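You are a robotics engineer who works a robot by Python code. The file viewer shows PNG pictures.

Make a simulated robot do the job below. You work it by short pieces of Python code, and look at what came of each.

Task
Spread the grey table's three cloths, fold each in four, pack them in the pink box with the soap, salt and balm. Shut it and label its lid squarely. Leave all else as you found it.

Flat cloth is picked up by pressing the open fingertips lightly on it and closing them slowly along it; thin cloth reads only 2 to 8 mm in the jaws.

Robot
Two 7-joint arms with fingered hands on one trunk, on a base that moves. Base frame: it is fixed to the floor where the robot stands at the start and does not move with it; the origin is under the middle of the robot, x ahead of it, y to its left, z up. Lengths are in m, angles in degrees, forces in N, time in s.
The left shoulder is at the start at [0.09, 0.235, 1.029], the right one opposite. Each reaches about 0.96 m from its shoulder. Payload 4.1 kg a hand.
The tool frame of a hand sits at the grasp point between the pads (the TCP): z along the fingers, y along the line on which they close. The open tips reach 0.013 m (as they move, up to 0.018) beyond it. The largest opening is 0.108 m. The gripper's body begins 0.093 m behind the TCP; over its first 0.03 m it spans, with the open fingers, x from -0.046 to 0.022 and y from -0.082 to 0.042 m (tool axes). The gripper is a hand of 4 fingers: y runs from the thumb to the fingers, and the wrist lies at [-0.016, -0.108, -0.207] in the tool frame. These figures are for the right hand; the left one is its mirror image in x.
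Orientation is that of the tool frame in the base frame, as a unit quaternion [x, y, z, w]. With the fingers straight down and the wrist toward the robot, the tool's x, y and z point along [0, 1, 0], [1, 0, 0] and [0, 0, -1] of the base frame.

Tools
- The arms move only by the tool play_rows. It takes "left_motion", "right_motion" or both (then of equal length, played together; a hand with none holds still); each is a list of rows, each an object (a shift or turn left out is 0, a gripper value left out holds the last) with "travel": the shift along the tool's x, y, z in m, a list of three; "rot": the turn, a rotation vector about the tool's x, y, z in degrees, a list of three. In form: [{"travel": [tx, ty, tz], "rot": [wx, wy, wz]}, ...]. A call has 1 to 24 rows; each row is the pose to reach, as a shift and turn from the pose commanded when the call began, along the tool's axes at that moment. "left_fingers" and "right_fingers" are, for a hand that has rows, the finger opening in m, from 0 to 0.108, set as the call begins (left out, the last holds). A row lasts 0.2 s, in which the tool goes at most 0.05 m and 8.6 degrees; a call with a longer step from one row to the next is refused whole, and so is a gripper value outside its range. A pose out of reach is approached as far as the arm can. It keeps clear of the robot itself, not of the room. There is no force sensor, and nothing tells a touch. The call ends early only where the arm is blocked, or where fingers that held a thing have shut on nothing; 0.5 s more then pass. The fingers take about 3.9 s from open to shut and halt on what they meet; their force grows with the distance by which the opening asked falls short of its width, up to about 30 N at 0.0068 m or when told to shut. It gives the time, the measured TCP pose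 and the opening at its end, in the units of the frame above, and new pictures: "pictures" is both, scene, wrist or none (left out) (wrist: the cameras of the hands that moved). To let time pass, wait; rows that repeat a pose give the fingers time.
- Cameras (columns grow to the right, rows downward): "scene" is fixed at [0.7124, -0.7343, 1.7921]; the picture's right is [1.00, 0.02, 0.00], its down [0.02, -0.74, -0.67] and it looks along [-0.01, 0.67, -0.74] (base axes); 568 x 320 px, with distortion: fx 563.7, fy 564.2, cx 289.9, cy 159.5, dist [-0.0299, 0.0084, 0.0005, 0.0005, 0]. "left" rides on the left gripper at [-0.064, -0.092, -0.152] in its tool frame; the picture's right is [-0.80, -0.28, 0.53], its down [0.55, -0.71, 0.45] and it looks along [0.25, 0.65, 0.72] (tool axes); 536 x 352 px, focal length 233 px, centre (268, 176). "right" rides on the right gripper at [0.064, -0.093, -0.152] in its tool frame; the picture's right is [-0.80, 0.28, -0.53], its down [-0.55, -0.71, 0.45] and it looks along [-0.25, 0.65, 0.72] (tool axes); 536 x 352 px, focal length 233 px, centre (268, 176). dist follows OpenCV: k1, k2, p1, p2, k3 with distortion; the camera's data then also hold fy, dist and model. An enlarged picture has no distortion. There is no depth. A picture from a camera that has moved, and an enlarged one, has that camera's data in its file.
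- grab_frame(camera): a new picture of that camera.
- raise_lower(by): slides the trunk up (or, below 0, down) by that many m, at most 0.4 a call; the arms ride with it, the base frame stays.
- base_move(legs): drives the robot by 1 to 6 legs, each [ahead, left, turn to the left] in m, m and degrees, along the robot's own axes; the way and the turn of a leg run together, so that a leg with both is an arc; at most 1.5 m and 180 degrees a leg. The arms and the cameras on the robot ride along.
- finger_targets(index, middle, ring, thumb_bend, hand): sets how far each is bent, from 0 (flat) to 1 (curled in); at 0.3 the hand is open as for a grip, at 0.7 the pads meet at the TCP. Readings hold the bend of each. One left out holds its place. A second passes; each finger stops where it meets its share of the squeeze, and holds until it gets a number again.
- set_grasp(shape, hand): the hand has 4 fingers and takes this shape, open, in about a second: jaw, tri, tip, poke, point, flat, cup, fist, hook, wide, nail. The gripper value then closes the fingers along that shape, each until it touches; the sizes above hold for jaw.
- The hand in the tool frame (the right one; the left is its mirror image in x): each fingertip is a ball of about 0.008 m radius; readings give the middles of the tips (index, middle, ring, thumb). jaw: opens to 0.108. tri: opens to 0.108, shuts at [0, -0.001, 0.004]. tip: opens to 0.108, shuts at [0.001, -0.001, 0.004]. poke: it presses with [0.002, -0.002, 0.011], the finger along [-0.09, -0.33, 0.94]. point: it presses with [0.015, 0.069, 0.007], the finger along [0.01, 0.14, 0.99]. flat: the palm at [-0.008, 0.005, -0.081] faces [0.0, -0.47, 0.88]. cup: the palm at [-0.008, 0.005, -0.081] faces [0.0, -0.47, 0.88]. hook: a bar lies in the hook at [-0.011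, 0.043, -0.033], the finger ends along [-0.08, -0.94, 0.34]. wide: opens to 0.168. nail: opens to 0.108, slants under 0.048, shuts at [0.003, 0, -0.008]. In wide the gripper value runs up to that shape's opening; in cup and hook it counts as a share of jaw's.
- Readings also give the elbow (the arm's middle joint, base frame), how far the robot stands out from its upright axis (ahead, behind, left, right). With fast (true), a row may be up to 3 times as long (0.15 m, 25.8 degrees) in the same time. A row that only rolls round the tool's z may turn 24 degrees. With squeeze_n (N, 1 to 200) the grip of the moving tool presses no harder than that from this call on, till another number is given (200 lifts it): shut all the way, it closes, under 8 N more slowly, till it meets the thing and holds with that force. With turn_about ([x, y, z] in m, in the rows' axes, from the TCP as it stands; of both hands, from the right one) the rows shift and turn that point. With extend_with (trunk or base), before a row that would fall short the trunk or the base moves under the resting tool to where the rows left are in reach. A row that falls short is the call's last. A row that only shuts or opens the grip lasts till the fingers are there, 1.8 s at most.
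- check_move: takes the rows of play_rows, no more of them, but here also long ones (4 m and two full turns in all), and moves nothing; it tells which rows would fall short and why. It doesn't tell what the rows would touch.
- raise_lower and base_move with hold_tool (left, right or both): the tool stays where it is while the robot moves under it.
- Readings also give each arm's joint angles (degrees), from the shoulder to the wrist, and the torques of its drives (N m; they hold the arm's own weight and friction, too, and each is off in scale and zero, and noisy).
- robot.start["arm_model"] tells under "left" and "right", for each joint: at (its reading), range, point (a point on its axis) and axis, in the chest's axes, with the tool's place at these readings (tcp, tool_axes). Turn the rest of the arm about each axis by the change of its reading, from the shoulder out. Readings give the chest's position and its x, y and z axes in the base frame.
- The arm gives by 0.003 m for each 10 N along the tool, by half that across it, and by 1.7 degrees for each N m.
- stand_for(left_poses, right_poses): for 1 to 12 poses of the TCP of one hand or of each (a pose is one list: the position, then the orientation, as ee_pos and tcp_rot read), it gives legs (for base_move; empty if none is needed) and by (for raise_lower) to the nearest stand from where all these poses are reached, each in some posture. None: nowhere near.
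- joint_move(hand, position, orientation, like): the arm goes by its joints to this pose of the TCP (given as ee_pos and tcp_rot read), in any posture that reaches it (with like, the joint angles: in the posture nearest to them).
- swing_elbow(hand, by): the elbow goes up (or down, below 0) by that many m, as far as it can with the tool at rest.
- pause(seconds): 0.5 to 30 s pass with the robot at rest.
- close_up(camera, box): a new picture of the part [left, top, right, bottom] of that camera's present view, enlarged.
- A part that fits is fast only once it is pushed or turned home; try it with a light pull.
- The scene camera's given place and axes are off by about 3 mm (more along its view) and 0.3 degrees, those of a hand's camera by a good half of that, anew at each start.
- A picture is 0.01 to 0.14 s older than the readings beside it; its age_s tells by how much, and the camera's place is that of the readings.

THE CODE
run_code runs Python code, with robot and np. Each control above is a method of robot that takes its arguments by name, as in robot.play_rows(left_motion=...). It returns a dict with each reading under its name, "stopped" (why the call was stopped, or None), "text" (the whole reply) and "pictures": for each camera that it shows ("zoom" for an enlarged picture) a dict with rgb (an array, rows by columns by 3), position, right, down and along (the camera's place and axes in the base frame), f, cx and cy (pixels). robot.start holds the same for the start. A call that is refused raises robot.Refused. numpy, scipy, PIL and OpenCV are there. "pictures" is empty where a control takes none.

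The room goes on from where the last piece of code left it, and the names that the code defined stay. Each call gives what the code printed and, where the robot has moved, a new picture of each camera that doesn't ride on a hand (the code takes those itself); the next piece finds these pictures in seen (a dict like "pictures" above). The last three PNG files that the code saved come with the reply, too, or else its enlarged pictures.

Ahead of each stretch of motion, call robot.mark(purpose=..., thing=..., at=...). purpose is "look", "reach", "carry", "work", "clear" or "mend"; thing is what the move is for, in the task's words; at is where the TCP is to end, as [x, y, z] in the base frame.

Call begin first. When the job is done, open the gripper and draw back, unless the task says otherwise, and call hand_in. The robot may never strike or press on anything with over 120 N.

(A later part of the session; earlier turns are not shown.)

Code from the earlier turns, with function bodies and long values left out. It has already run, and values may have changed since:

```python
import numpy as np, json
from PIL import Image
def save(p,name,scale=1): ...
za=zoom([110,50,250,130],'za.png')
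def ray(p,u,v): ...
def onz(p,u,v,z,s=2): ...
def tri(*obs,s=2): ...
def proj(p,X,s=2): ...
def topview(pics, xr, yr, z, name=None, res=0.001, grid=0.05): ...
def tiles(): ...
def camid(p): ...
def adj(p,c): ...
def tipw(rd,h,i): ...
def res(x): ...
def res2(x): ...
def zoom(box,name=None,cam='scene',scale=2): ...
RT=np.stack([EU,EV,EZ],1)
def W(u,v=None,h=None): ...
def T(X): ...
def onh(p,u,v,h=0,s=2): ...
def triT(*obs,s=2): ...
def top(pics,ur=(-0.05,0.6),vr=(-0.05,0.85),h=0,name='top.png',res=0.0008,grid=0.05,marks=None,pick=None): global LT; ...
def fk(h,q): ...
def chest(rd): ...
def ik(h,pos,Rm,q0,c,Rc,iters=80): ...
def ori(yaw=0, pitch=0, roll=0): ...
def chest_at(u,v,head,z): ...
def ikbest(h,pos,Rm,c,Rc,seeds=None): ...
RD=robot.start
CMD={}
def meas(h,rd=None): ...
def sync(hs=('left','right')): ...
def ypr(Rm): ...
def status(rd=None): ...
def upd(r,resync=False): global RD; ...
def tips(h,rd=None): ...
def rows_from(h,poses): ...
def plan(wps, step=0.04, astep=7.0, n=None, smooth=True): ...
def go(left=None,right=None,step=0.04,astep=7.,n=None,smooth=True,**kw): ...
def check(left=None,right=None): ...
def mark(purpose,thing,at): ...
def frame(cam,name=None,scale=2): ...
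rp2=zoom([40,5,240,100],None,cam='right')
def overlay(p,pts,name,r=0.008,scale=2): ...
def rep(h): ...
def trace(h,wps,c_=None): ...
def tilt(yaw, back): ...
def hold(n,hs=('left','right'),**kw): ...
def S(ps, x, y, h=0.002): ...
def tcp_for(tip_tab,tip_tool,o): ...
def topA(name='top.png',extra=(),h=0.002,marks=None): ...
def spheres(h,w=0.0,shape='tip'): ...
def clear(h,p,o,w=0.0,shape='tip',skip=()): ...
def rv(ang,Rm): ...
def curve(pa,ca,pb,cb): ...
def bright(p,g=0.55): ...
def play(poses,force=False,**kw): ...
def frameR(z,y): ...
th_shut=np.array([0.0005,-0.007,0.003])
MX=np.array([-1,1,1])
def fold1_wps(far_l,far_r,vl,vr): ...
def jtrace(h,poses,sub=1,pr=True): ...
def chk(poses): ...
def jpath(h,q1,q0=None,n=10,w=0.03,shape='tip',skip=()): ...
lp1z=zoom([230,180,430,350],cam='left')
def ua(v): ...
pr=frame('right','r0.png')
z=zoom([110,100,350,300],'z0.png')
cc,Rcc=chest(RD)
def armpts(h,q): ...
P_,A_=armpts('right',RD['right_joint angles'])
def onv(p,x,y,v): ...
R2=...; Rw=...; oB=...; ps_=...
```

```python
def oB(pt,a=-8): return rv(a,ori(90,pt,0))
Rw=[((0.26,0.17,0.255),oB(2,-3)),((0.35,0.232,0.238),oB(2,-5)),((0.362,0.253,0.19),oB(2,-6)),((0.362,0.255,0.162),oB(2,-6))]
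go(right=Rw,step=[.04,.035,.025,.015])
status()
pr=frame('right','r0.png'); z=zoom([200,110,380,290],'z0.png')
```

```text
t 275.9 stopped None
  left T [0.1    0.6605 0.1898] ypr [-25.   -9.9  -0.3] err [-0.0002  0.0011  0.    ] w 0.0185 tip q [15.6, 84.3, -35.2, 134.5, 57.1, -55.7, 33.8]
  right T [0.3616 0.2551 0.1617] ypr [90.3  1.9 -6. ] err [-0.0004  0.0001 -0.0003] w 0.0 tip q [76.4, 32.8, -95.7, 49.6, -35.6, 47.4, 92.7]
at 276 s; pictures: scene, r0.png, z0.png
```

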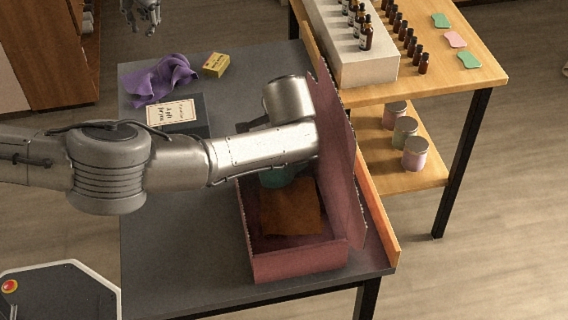

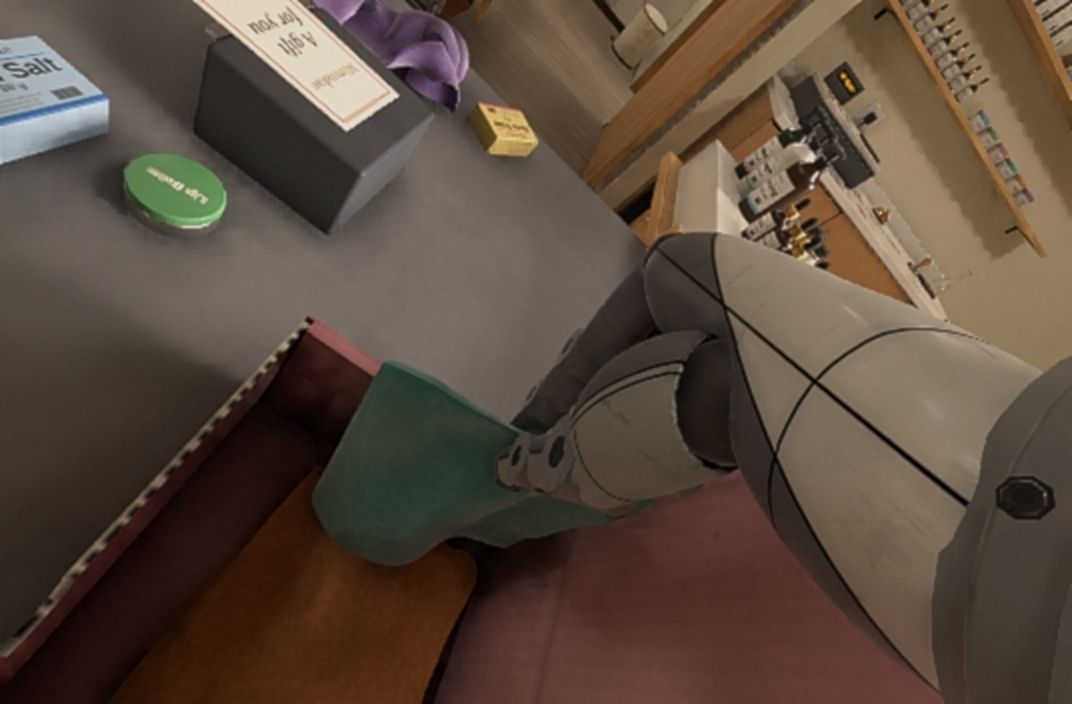

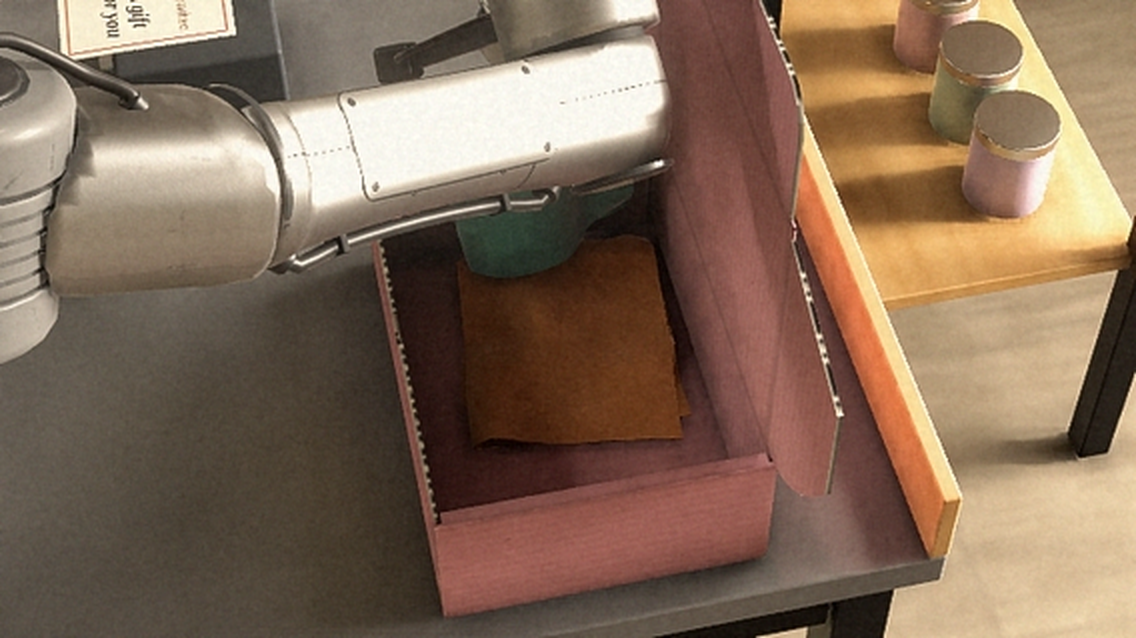

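```python
R2=[((0.363,0.247,0.146),oB(3,-6)),((0.364,0.212,0.127),oB(6,-7)),((0.364,0.172,0.100),oB(9)),((0.364,0.143,0.065),oB(10)),((0.364,0.128,0.038),oB(10))]
go(right=R2,step=[.012,.016,.018,.016,.012])
status()
pr=frame('right','r0.png'); Image.fromarray(bright(pr,1.6) if isinstance(bright(pr,1.6),np.ndarray) else bright(pr,1.6)['rgb']).resize((1072,704),Image.LANCZOS).save('r0.png'); z=zoom([200,110,380,290],'z0.png')
```

```text
t 279.4 stopped None
  left T [0.1    0.6604 0.1899] ypr [-25.   -9.9  -0.3] err [-0.0002  0.001   0.0001] w 0.0185 tip q [15.5, 84.3, -35.2, 134.4, 57.1, -55.7, 33.8]
  right T [0.3651 0.1279 0.037 ] ypr [91.6  9.6 -8.1] err [ 0.0011 -0.0001 -0.001 ] w 0.0 tip q [59.0, 29.0, -87.3, 24.2, -24.7, 61.0, 60.9]
at 280 s; pictures: scene, r0.png, z0.png
```

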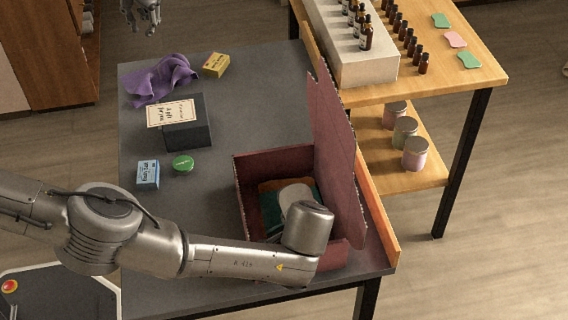

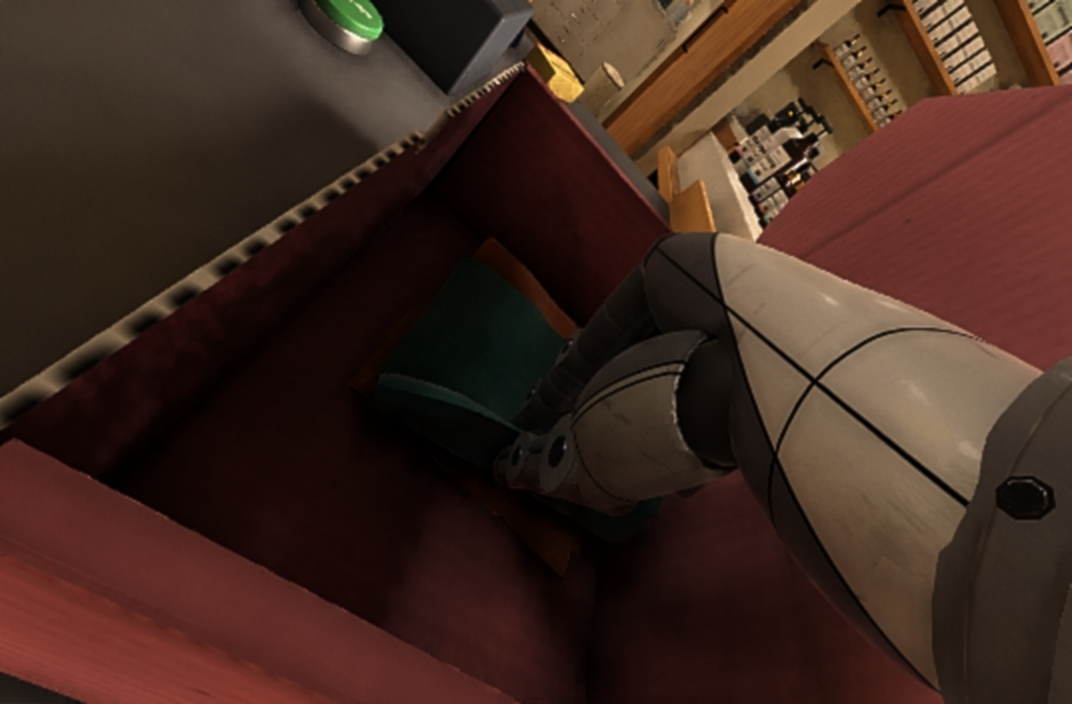

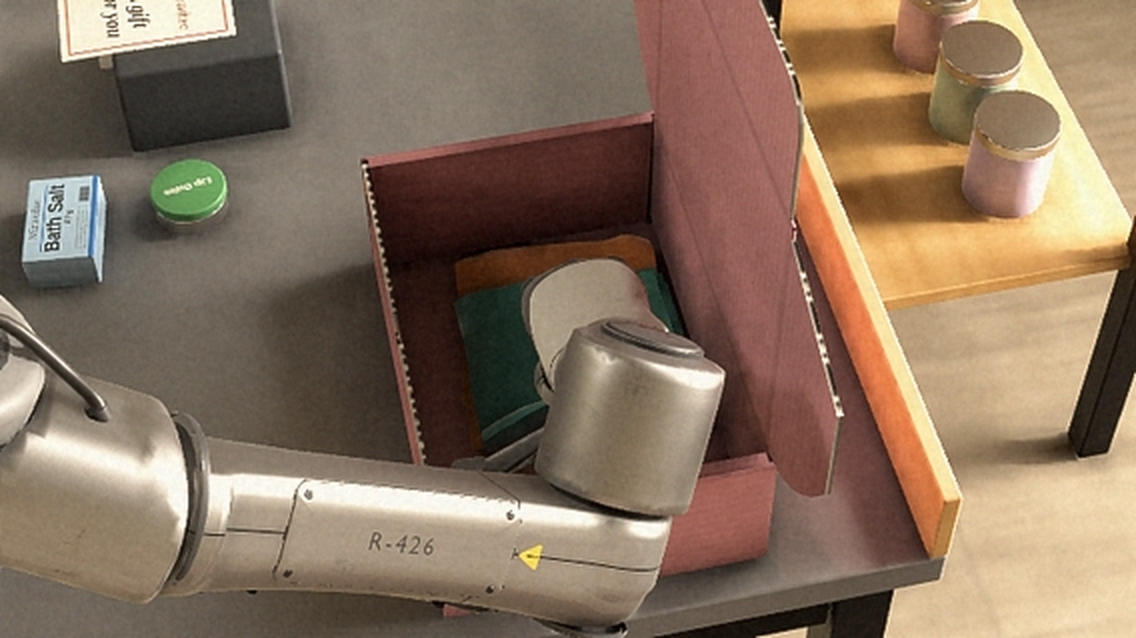

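```python
mark('clear','folded teal cloth',(0.30,0.16,0.19))
hold(2,hs=('right',),rf=0.018)
Rw=[((0.363,0.117,0.052),oB(8)),((0.355,0.118,0.10),oB(4)),((0.31,0.15,0.18),ori(84,4,-5)),((0.19,0.27,0.22),ori(70,8,0))]
print([clear('right',p,o,0.018)[0] for p,o in Rw])
go(right=Rw,step=[.012,.025,.04,.045])
status()
z=zoom([220,140,380,290],'z0.png'); save(lp1z,'lp1z.png',2)
zp=zoom([110,45,240,125],'zp.png')
```

```text
[(0.021, 'boxR', 7), (0.044, 'boxR', 6), (0.081, 'boxF', 4), (0.13, 'boxF', 0)]
t 285.2 stopped None
  left T [0.1001 0.6607 0.1897] ypr [-25.1 -10.   -0.3] err [-0.0001  0.0013 -0.0001] w 0.0185 tip q [15.5, 84.1, -35.3, 134.3, 57.0, -55.7, 33.7]
  right T [0.1892 0.2705 0.2194] ypr [70.3  8.2 -0.1] err [-0.0008  0.0005 -0.0006] w 0.0192 tip q [91.4, 52.2, -114.7, 102.4, -48.5, 7.1, 138.0]
at 285 s; pictures: scene, z0.png, lp1z.png, zp.png
```

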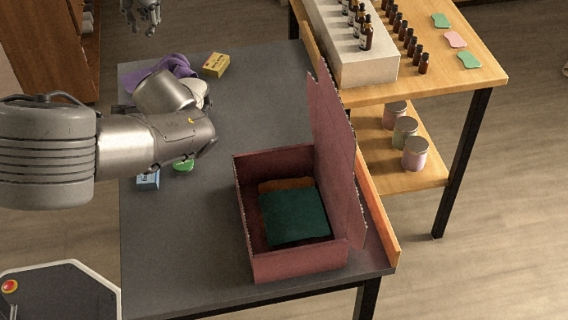

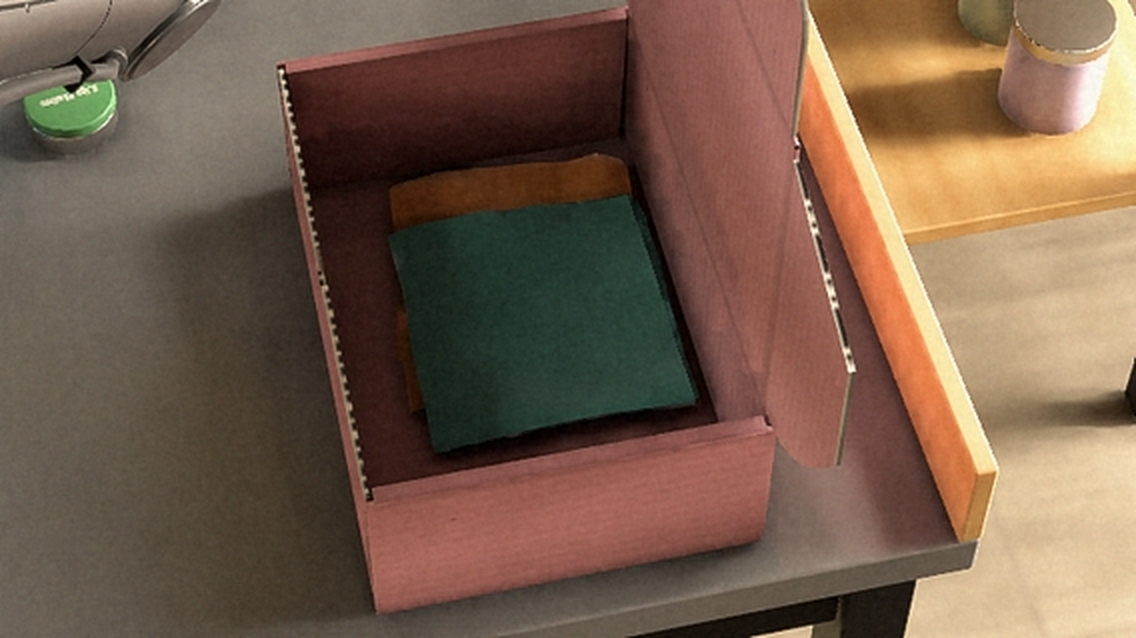

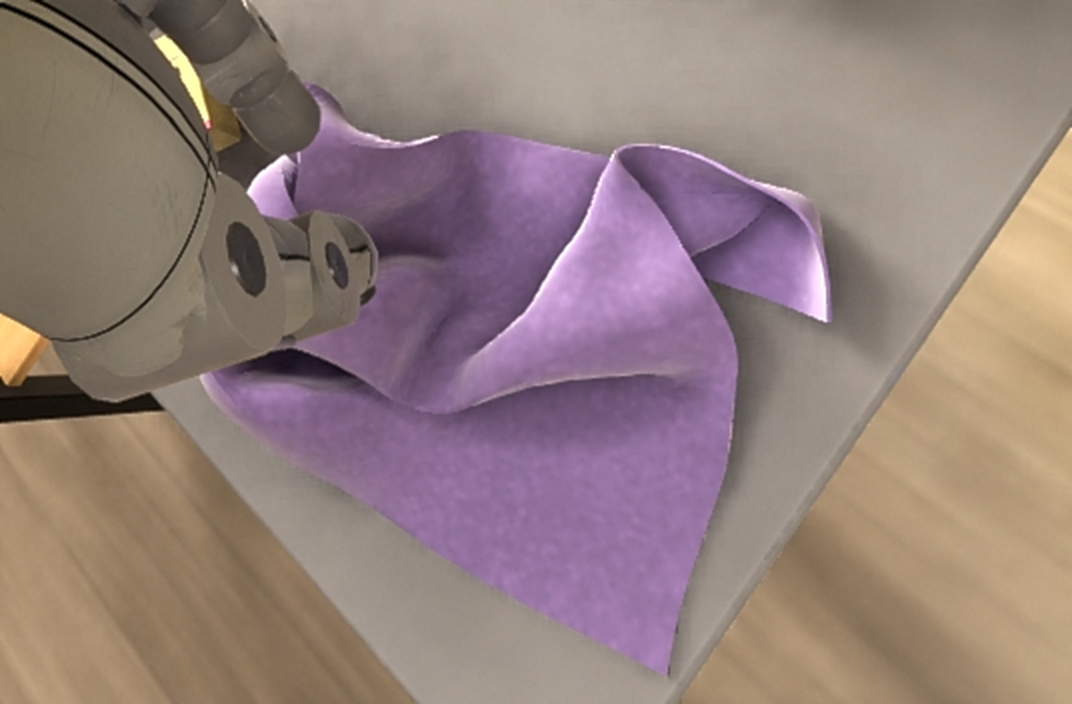

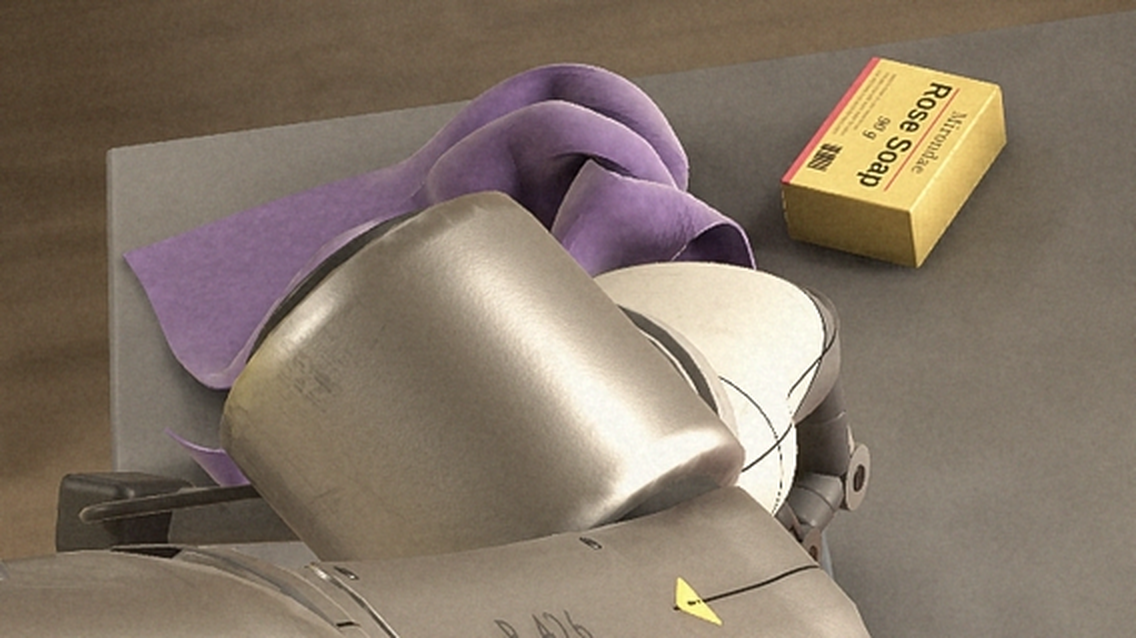

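```python
print('raised',triT((lp1z,829,321),(zp,166,430),(rp2,113,303),(za,143,401)))
print('flat',triT((lp1z,668,676),(zp,124,255),(rp2,93,87)))
print('loop top',triT((lp1z,622,148),(rp2,412,385),(za,358,365)))
pr=frame('right','r0.png')
top([lp1z],(-0.03,0.24),(0.56,0.82),h=0.01,name='top.png',res=0.0003,grid=0.02);
```

```text
raised (array([0.0223, 0.6204, 0.0149]), [0.0011, 0.0029, 0.0014, 0.0037])
flat (array([0.005 , 0.734 , 0.0008]), [0.001, 0.0021, 0.0019])
loop top (array([0.096 , 0.611 , 0.0211]), [0.0006, 0.001, 0.0013])
at 285 s; pictures: r0.png, top.png
```

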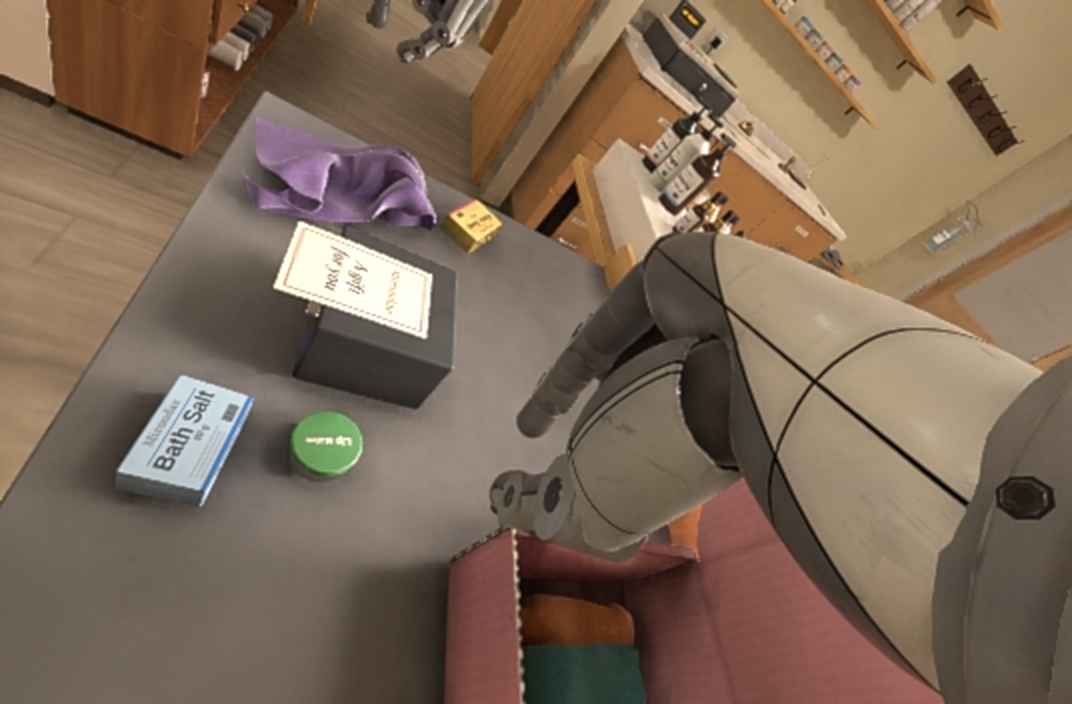

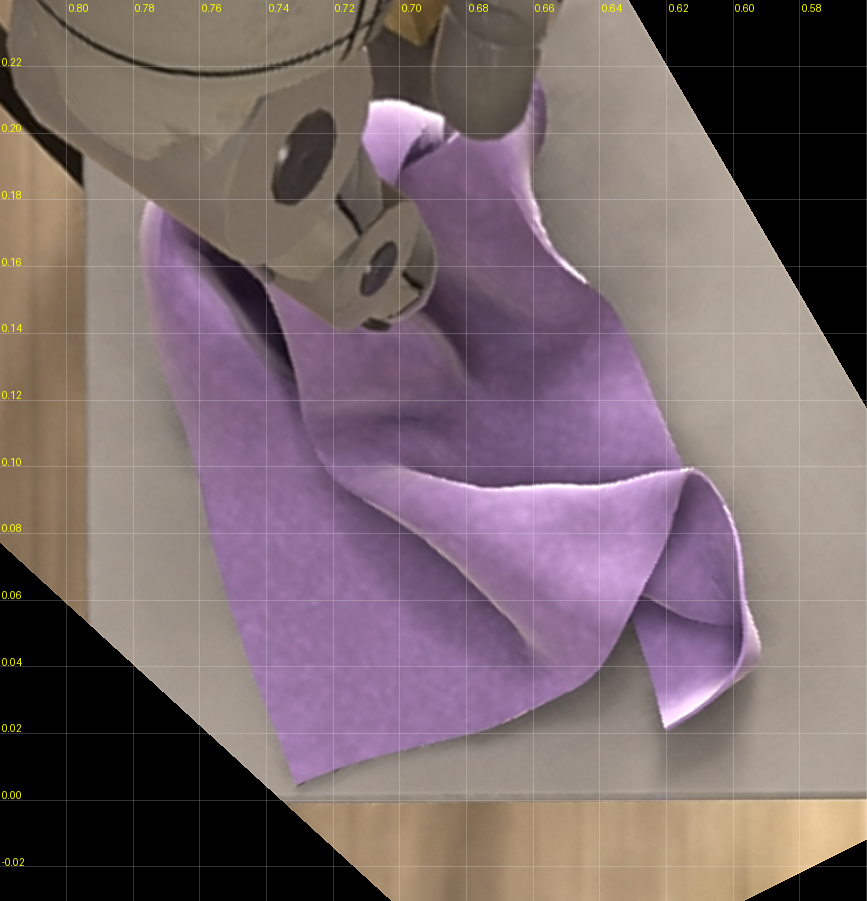

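```python
def tip_tool(h):
    p,Rm=meas(h,RD); return np.array([Rm.T@(tipw(RD,h,i)-p) for i in range(4)])
print(tip_tool('left').round(4))
oP=ori(-25,36,0); ix45=np.array([0.0,0.0305,0.0045])
pP=tcp_for((0.029,0.722,0.022),ix45,oP)
Lw=[((0.035,0.715,0.10),ori(-25,18,0)),(pP,oP),(pP+(0,0,-0.014),oP),(pP+(-0.027,0,-0.014),oP),((-0.011,0.72,0.004),ori(-25,50,0)),((0.02,0.72,0.09),ori(-25,25,0)),((0.09,0.72,0.24),ori(-25,0,0)),((0.13,0.70,0.42),ori(-25,0,0)),((0.16,0.46,0.48),ori(-25,0,0))]
for p,o in Lw[:5]: print(np.round(p,3),clear('left',p,o,0.045 if p[0]>-0.01 or p[2]<0 else 0))
ps_=plan({'left':Lw},step=0.04); print(chk(ps_)); _=jtrace('left',ps_['left'],2)
```

```text
[[-0.0003  0.0162  0.0042]
 [ 0.0084 -0.0039 -0.0506]
 [ 0.0263 -0.0066 -0.0601]
 [-0.0003 -0.0166  0.0029]]
[0.035 0.715 0.1  ] [(0.09, 'table', 5), (0.16, 'disp', 1)]
[0.004 0.734 0.008] [(0.022, 'table', 5), (0.182, 'soap', 1)]
[ 0.004  0.734 -0.006] [(0.017, 'table', 1), (0.182, 'soap', 1)]
[-0.023  0.734 -0.006] [(0.017, 'table', 1), (0.195, 'disp', 1)]
[-0.011  0.72   0.004] [(0.018, 'table', 1), (0.195, 'disp', 1)]
every row is in reach
    [  5.  87. -33. 134.  48. -44.  36.] 0.000
    [-17.  87. -28. 129.  18. -20.  51.] 0.000
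    [-30.  71. -18. 117.  -2.  -3.  53.] 0.000
    [-33.  52. -14. 102.  -7.  18.  43.] 0.000
    [-34.  45. -13.  94.  -7.  29.  36.] 0.000
    [-32.  39. -11.  88.  -5.  42.  31.] 0.000
    [-34.  46. -11.  99.  -7.  26.  38.] 0.000
    [-35.  60. -13. 112. -10.   8.  52.] 0.000
    [-30.  80. -17. 120.  -8.  -5.  68.] 0.000
    [ -7. 104. -38. 126.   4.  -8.  77.] 0.000
    [ 21. 109. -48. 135.  62. -24.  35.] 0.000
    [ 25. 113. -37. 135.  85. -32.  23.] 0.000
    [ 29. 113. -27. 132.  98. -42.  18.] 0.000
    [ 30. 105. -17. 130.  96. -54.  22.] 0.000
    [ 44.  93. -21. 133.  90. -68.  32.] 0.000
    [ 63.  85. -36. 136.  86. -74.  45.] 0.000
    [ 82.  75. -54. 137.  80. -76.  60.] 0.000
at 285 s; pictures: scene
```

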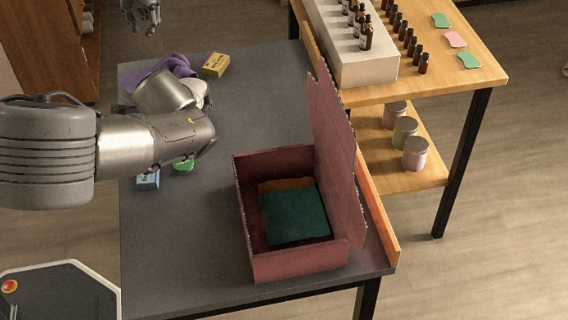

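```python
mark('reach','purple cloth, near left corner',(0.004,0.734,0.0))
go(left=Lw[:2],lf=0.045,step=[.035,.02],astep=7)
status(); print(tips('left')); print(tip_tool('left').round(4))
zp=zoom([95,45,195,115],'zp.png'); pl=frame('left','l0.png'); zr=zoom([100,30,200,130],'zr.png',cam='right')
```

```text
t 287.5 stopped None
  left T [0.0036 0.7352 0.0076] ypr [-25.2  36.    0.1] err [-0.0006  0.0016 -0.0001] w 0.0445 tip q [-31.3, 54.5, -20.1, 100.6, 15.8, 23.0, 20.3]
  right T [0.1895 0.2705 0.2197] ypr [70.3  8.2 -0.1] err [-0.0005  0.0005 -0.0003] w 0.0192 tip q [91.2, 52.1, -114.5, 102.1, -48.4, 7.3, 137.9]
[[ 0.0271  0.7241  0.0221]
 [-0.0226  0.7567  0.0463]
 [-0.0221  0.7762  0.0524]
 [-0.0151  0.7475 -0.0117]]
[[-0.      0.0295  0.0035]
 [ 0.0084 -0.0039 -0.0506]
 [ 0.0263 -0.0066 -0.0601]
 [ 0.0032 -0.0293  0.0026]]
at 287 s; pictures: scene, zp.png, l0.png, zr.png
```

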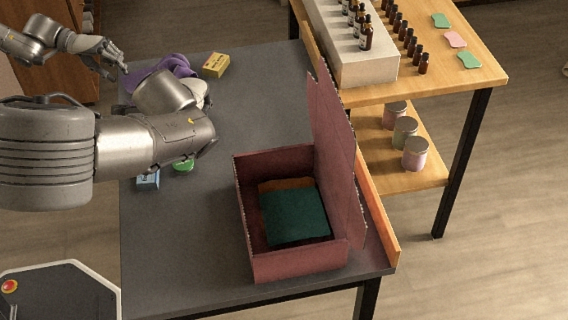

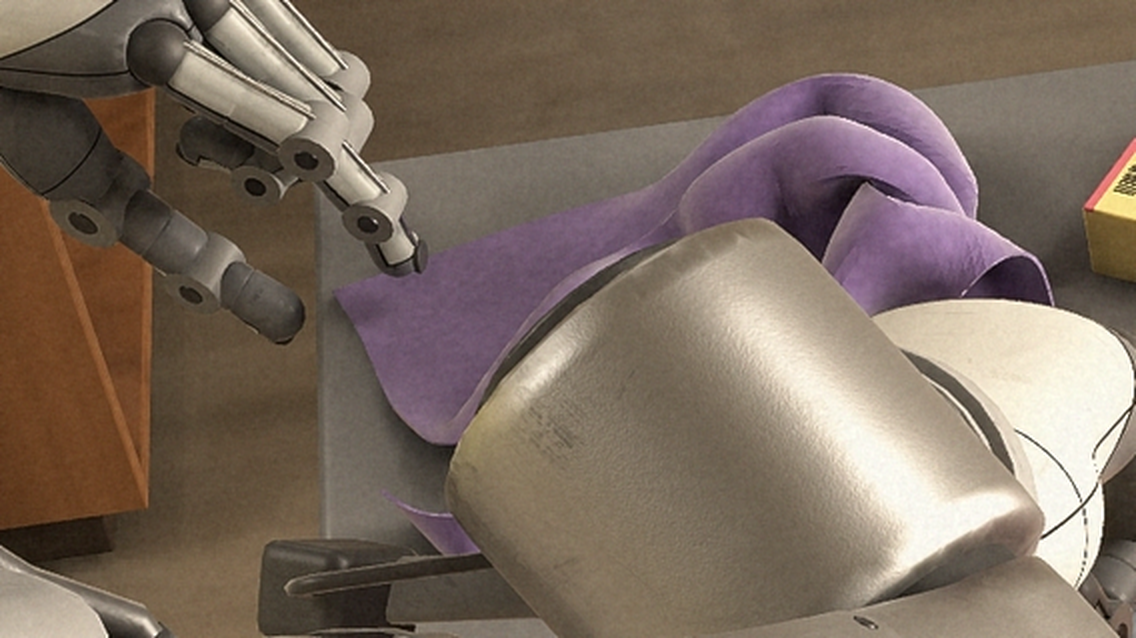

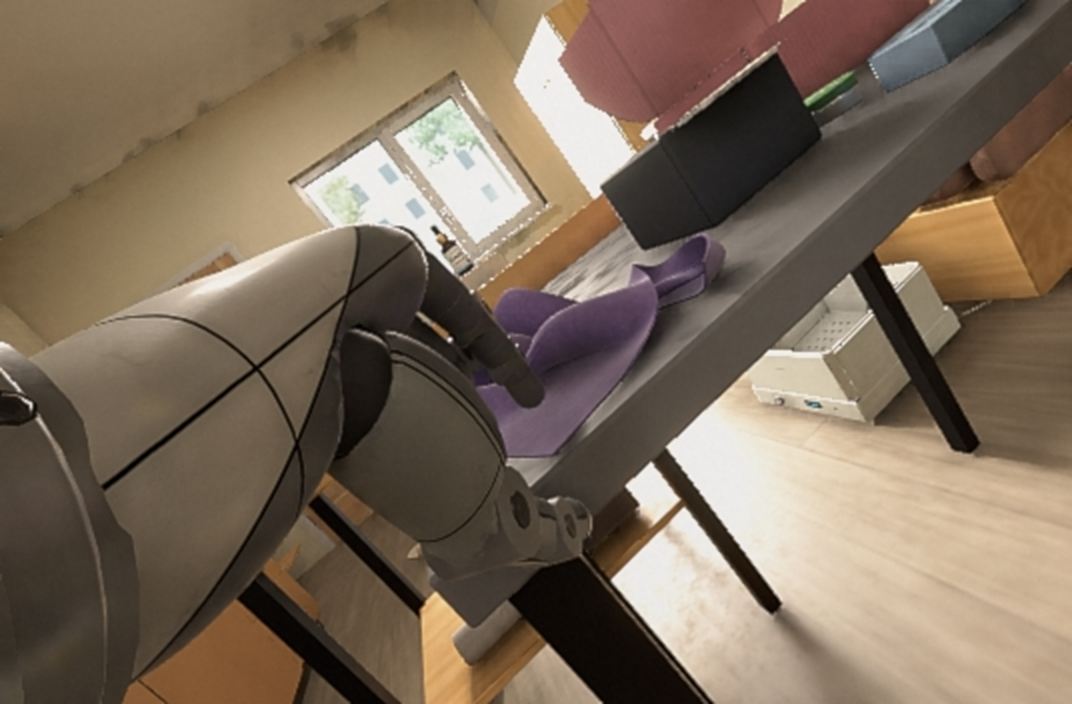

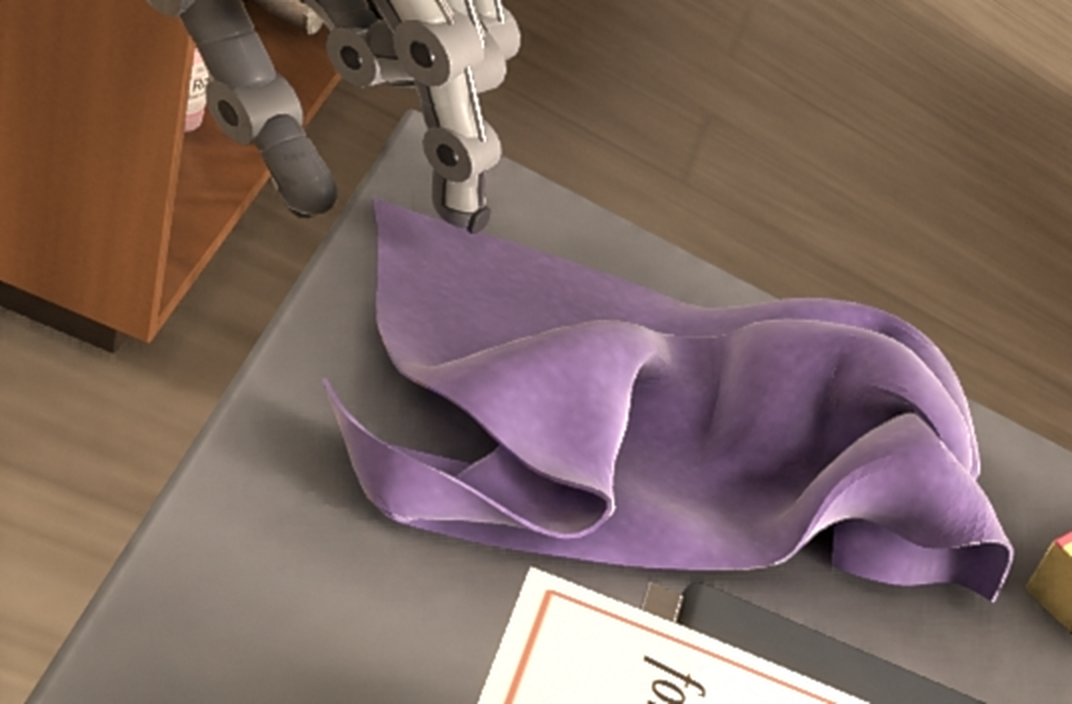

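```python
mark('work','purple cloth, slide its corner over the edge',(-0.02,0.734,-0.006))
l0=T(CMD['left'][0])
go(left=[(l0+(0.002,-0.001,-0.014),oP)],n=3)
print(tips('left')[0])
go(left=[(l0+(-0.024,-0.001,-0.014),oP)],n=5)
print(tips('left')); 
zp=zoom([95,45,195,115],'zp.png'); pl=frame('left','l0.png'); zr=zoom([100,30,200,130],'zr.png',cam='right')
```

```text
[0.0297 0.7235 0.009 ]
[[ 0.0036  0.7232  0.0089]
 [-0.0461  0.7556  0.0332]
 [-0.0456  0.7751  0.0394]
 [-0.039   0.7467 -0.0261]]
at 290 s; pictures: scene, zp.png, l0.png, zr.png
```

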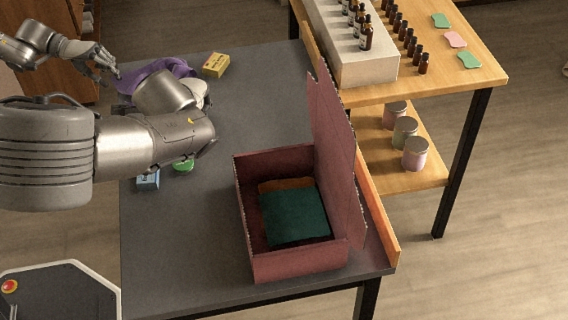

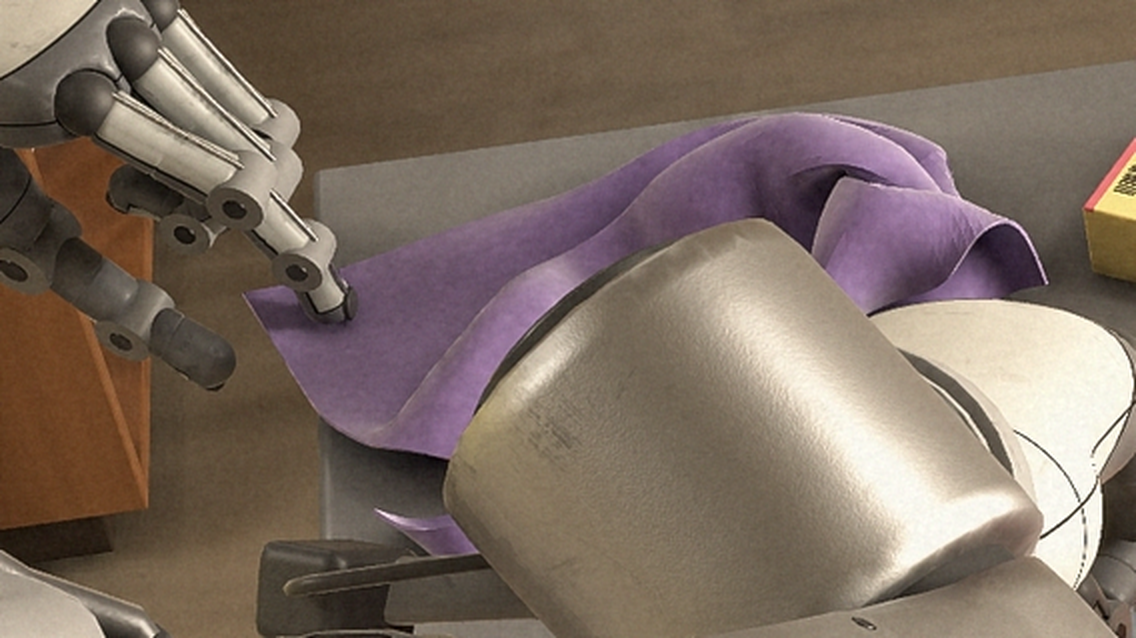

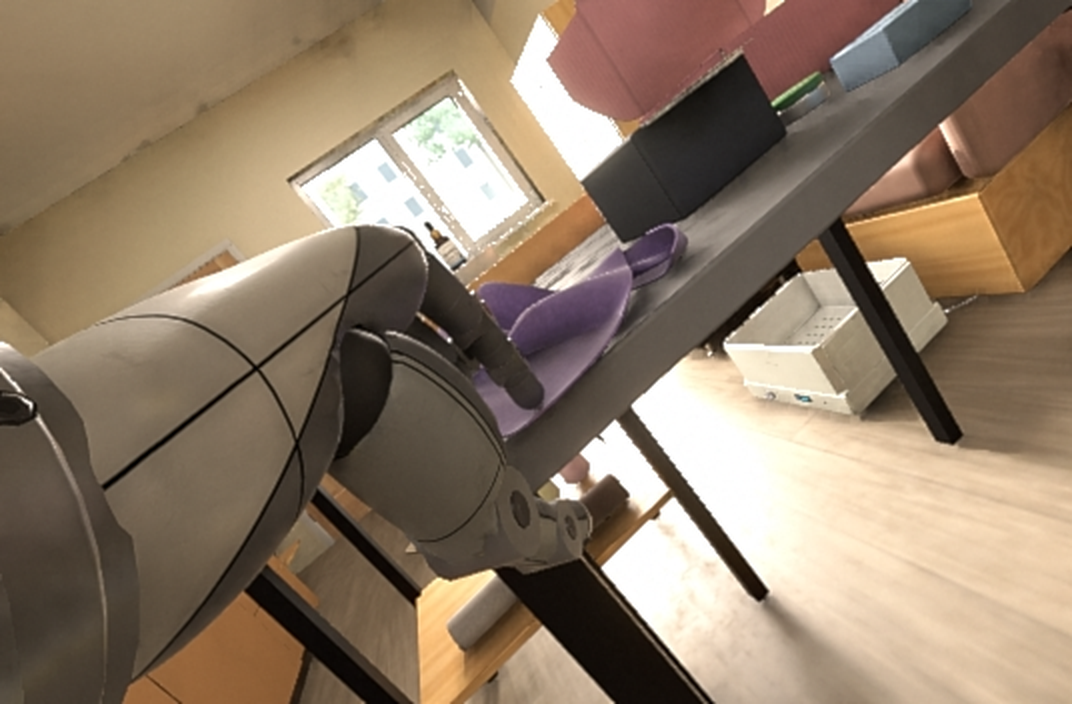

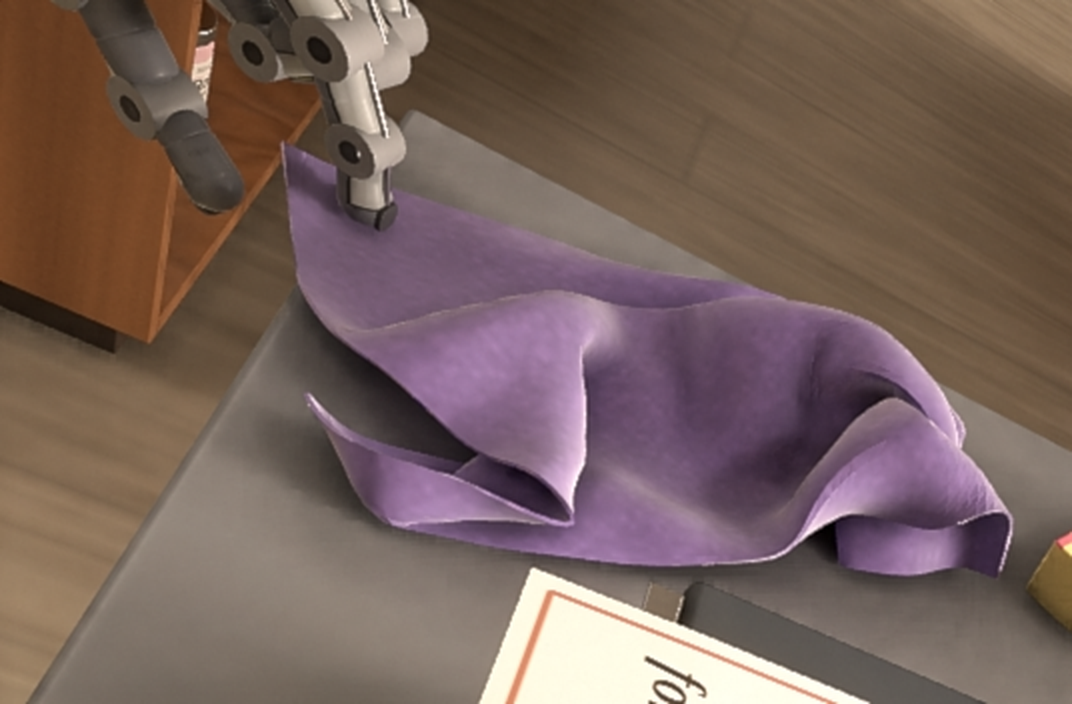

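```python
mark('reach','purple cloth, near left corner',(-0.01,0.725,0.004))
l0=T(CMD['left'][0]); oL=ori(-25,50,0); pL=tcp_for((-0.0125,0.7265,-0.003),th_shut*MX,oL)
ps_=plan({'left':[((l0+pL)/2+(0,0,0.0035),ori(-25,43,0)),(pL,oL)]},n=8); ps_['left']+=[ps_['left'][-1]]*3
play(ps_,lf=0,squeeze_n=15)
print(tips('left'))
zr=zoom([100,30,200,130],'zr.png',cam='right')
mark('work','spread the purple cloth',(0.15,0.50,0.48))
go(left=[((-0.004,0.725,0.03),ori(-25,44,0)),((0.02,0.72,0.09),ori(-25,25,0))],step=[.015,.025])
zr=zoom([80,0,220,130],'zr2.png',cam='right')
```

```text
[[-0.0038  0.7231  0.0072]
 [-0.0464  0.7543  0.038 ]
 [-0.0465  0.7729  0.0407]
 [-0.0118  0.7265 -0.0021]]
at 295 s; pictures: scene, zr.png, zr2.png
```

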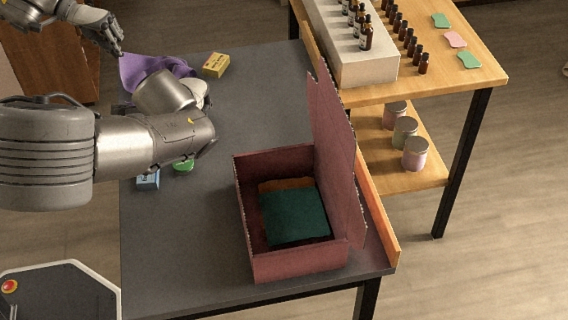

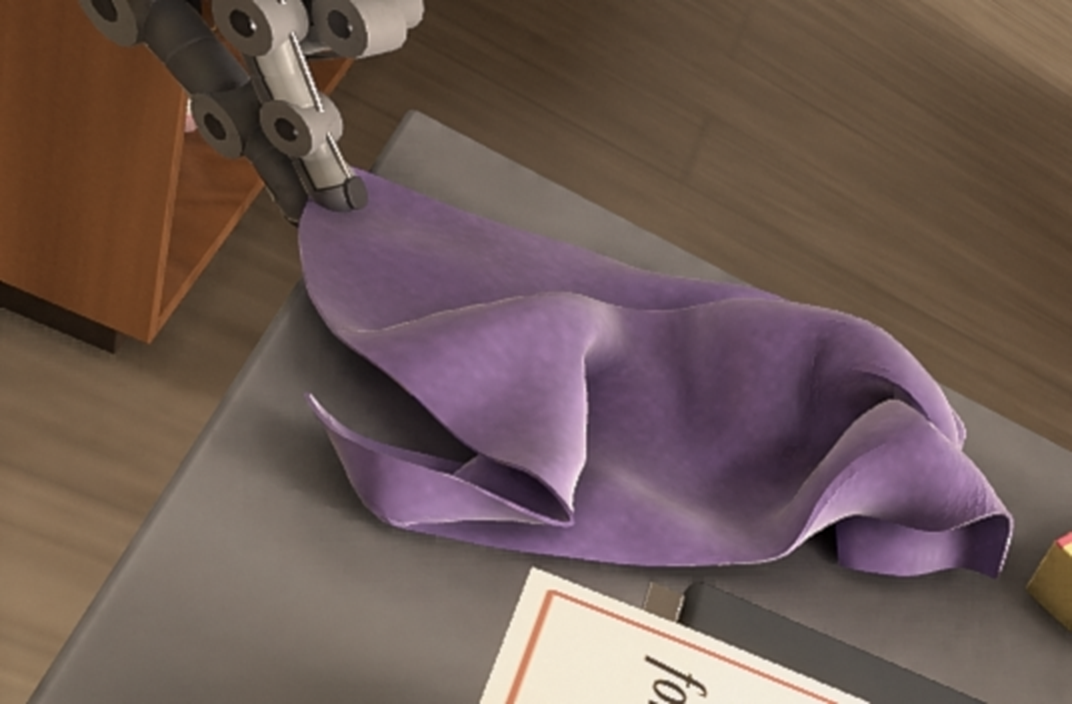

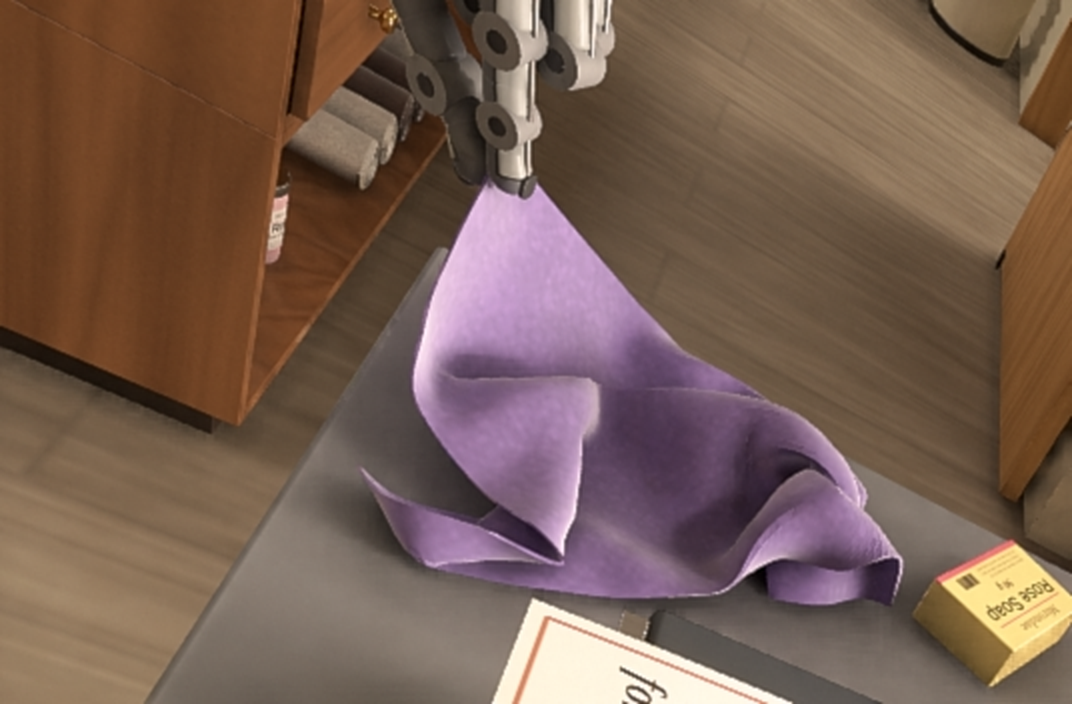

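```python
Lw=[((0.08,0.72,0.24),ori(-25,3,0)),((0.12,0.705,0.41),ori(-25,0,0)),((0.15,0.65,0.475),ori(-25,0,0)),((0.19,0.52,0.48),ori(-25,0,0))]
go(left=Lw,step=[.032,.035,.035,.028])
status()
pr=frame('right','r0.png'); pl=frame('left','l0.png'); zs=zoom([110,0,290,160],'z0.png')
```

```text
t 299.9 stopped None
  left T [0.1892 0.5194 0.48  ] ypr [-25.1  -0.    0. ] err [-0.0008 -0.0006  0.    ] w 0.0 tip q [-34.3, 139.5, 46.5, 125.0, 99.6, -36.1, 43.5]
  right T [0.1893 0.2698 0.2197] ypr [70.3  8.2 -0.1] err [-0.0007 -0.0002 -0.0003] w 0.0192 tip q [91.7, 52.3, -114.8, 102.5, -48.4, 7.1, 138.2]
at 301 s; pictures: scene, r0.png, l0.png, z0.png
```

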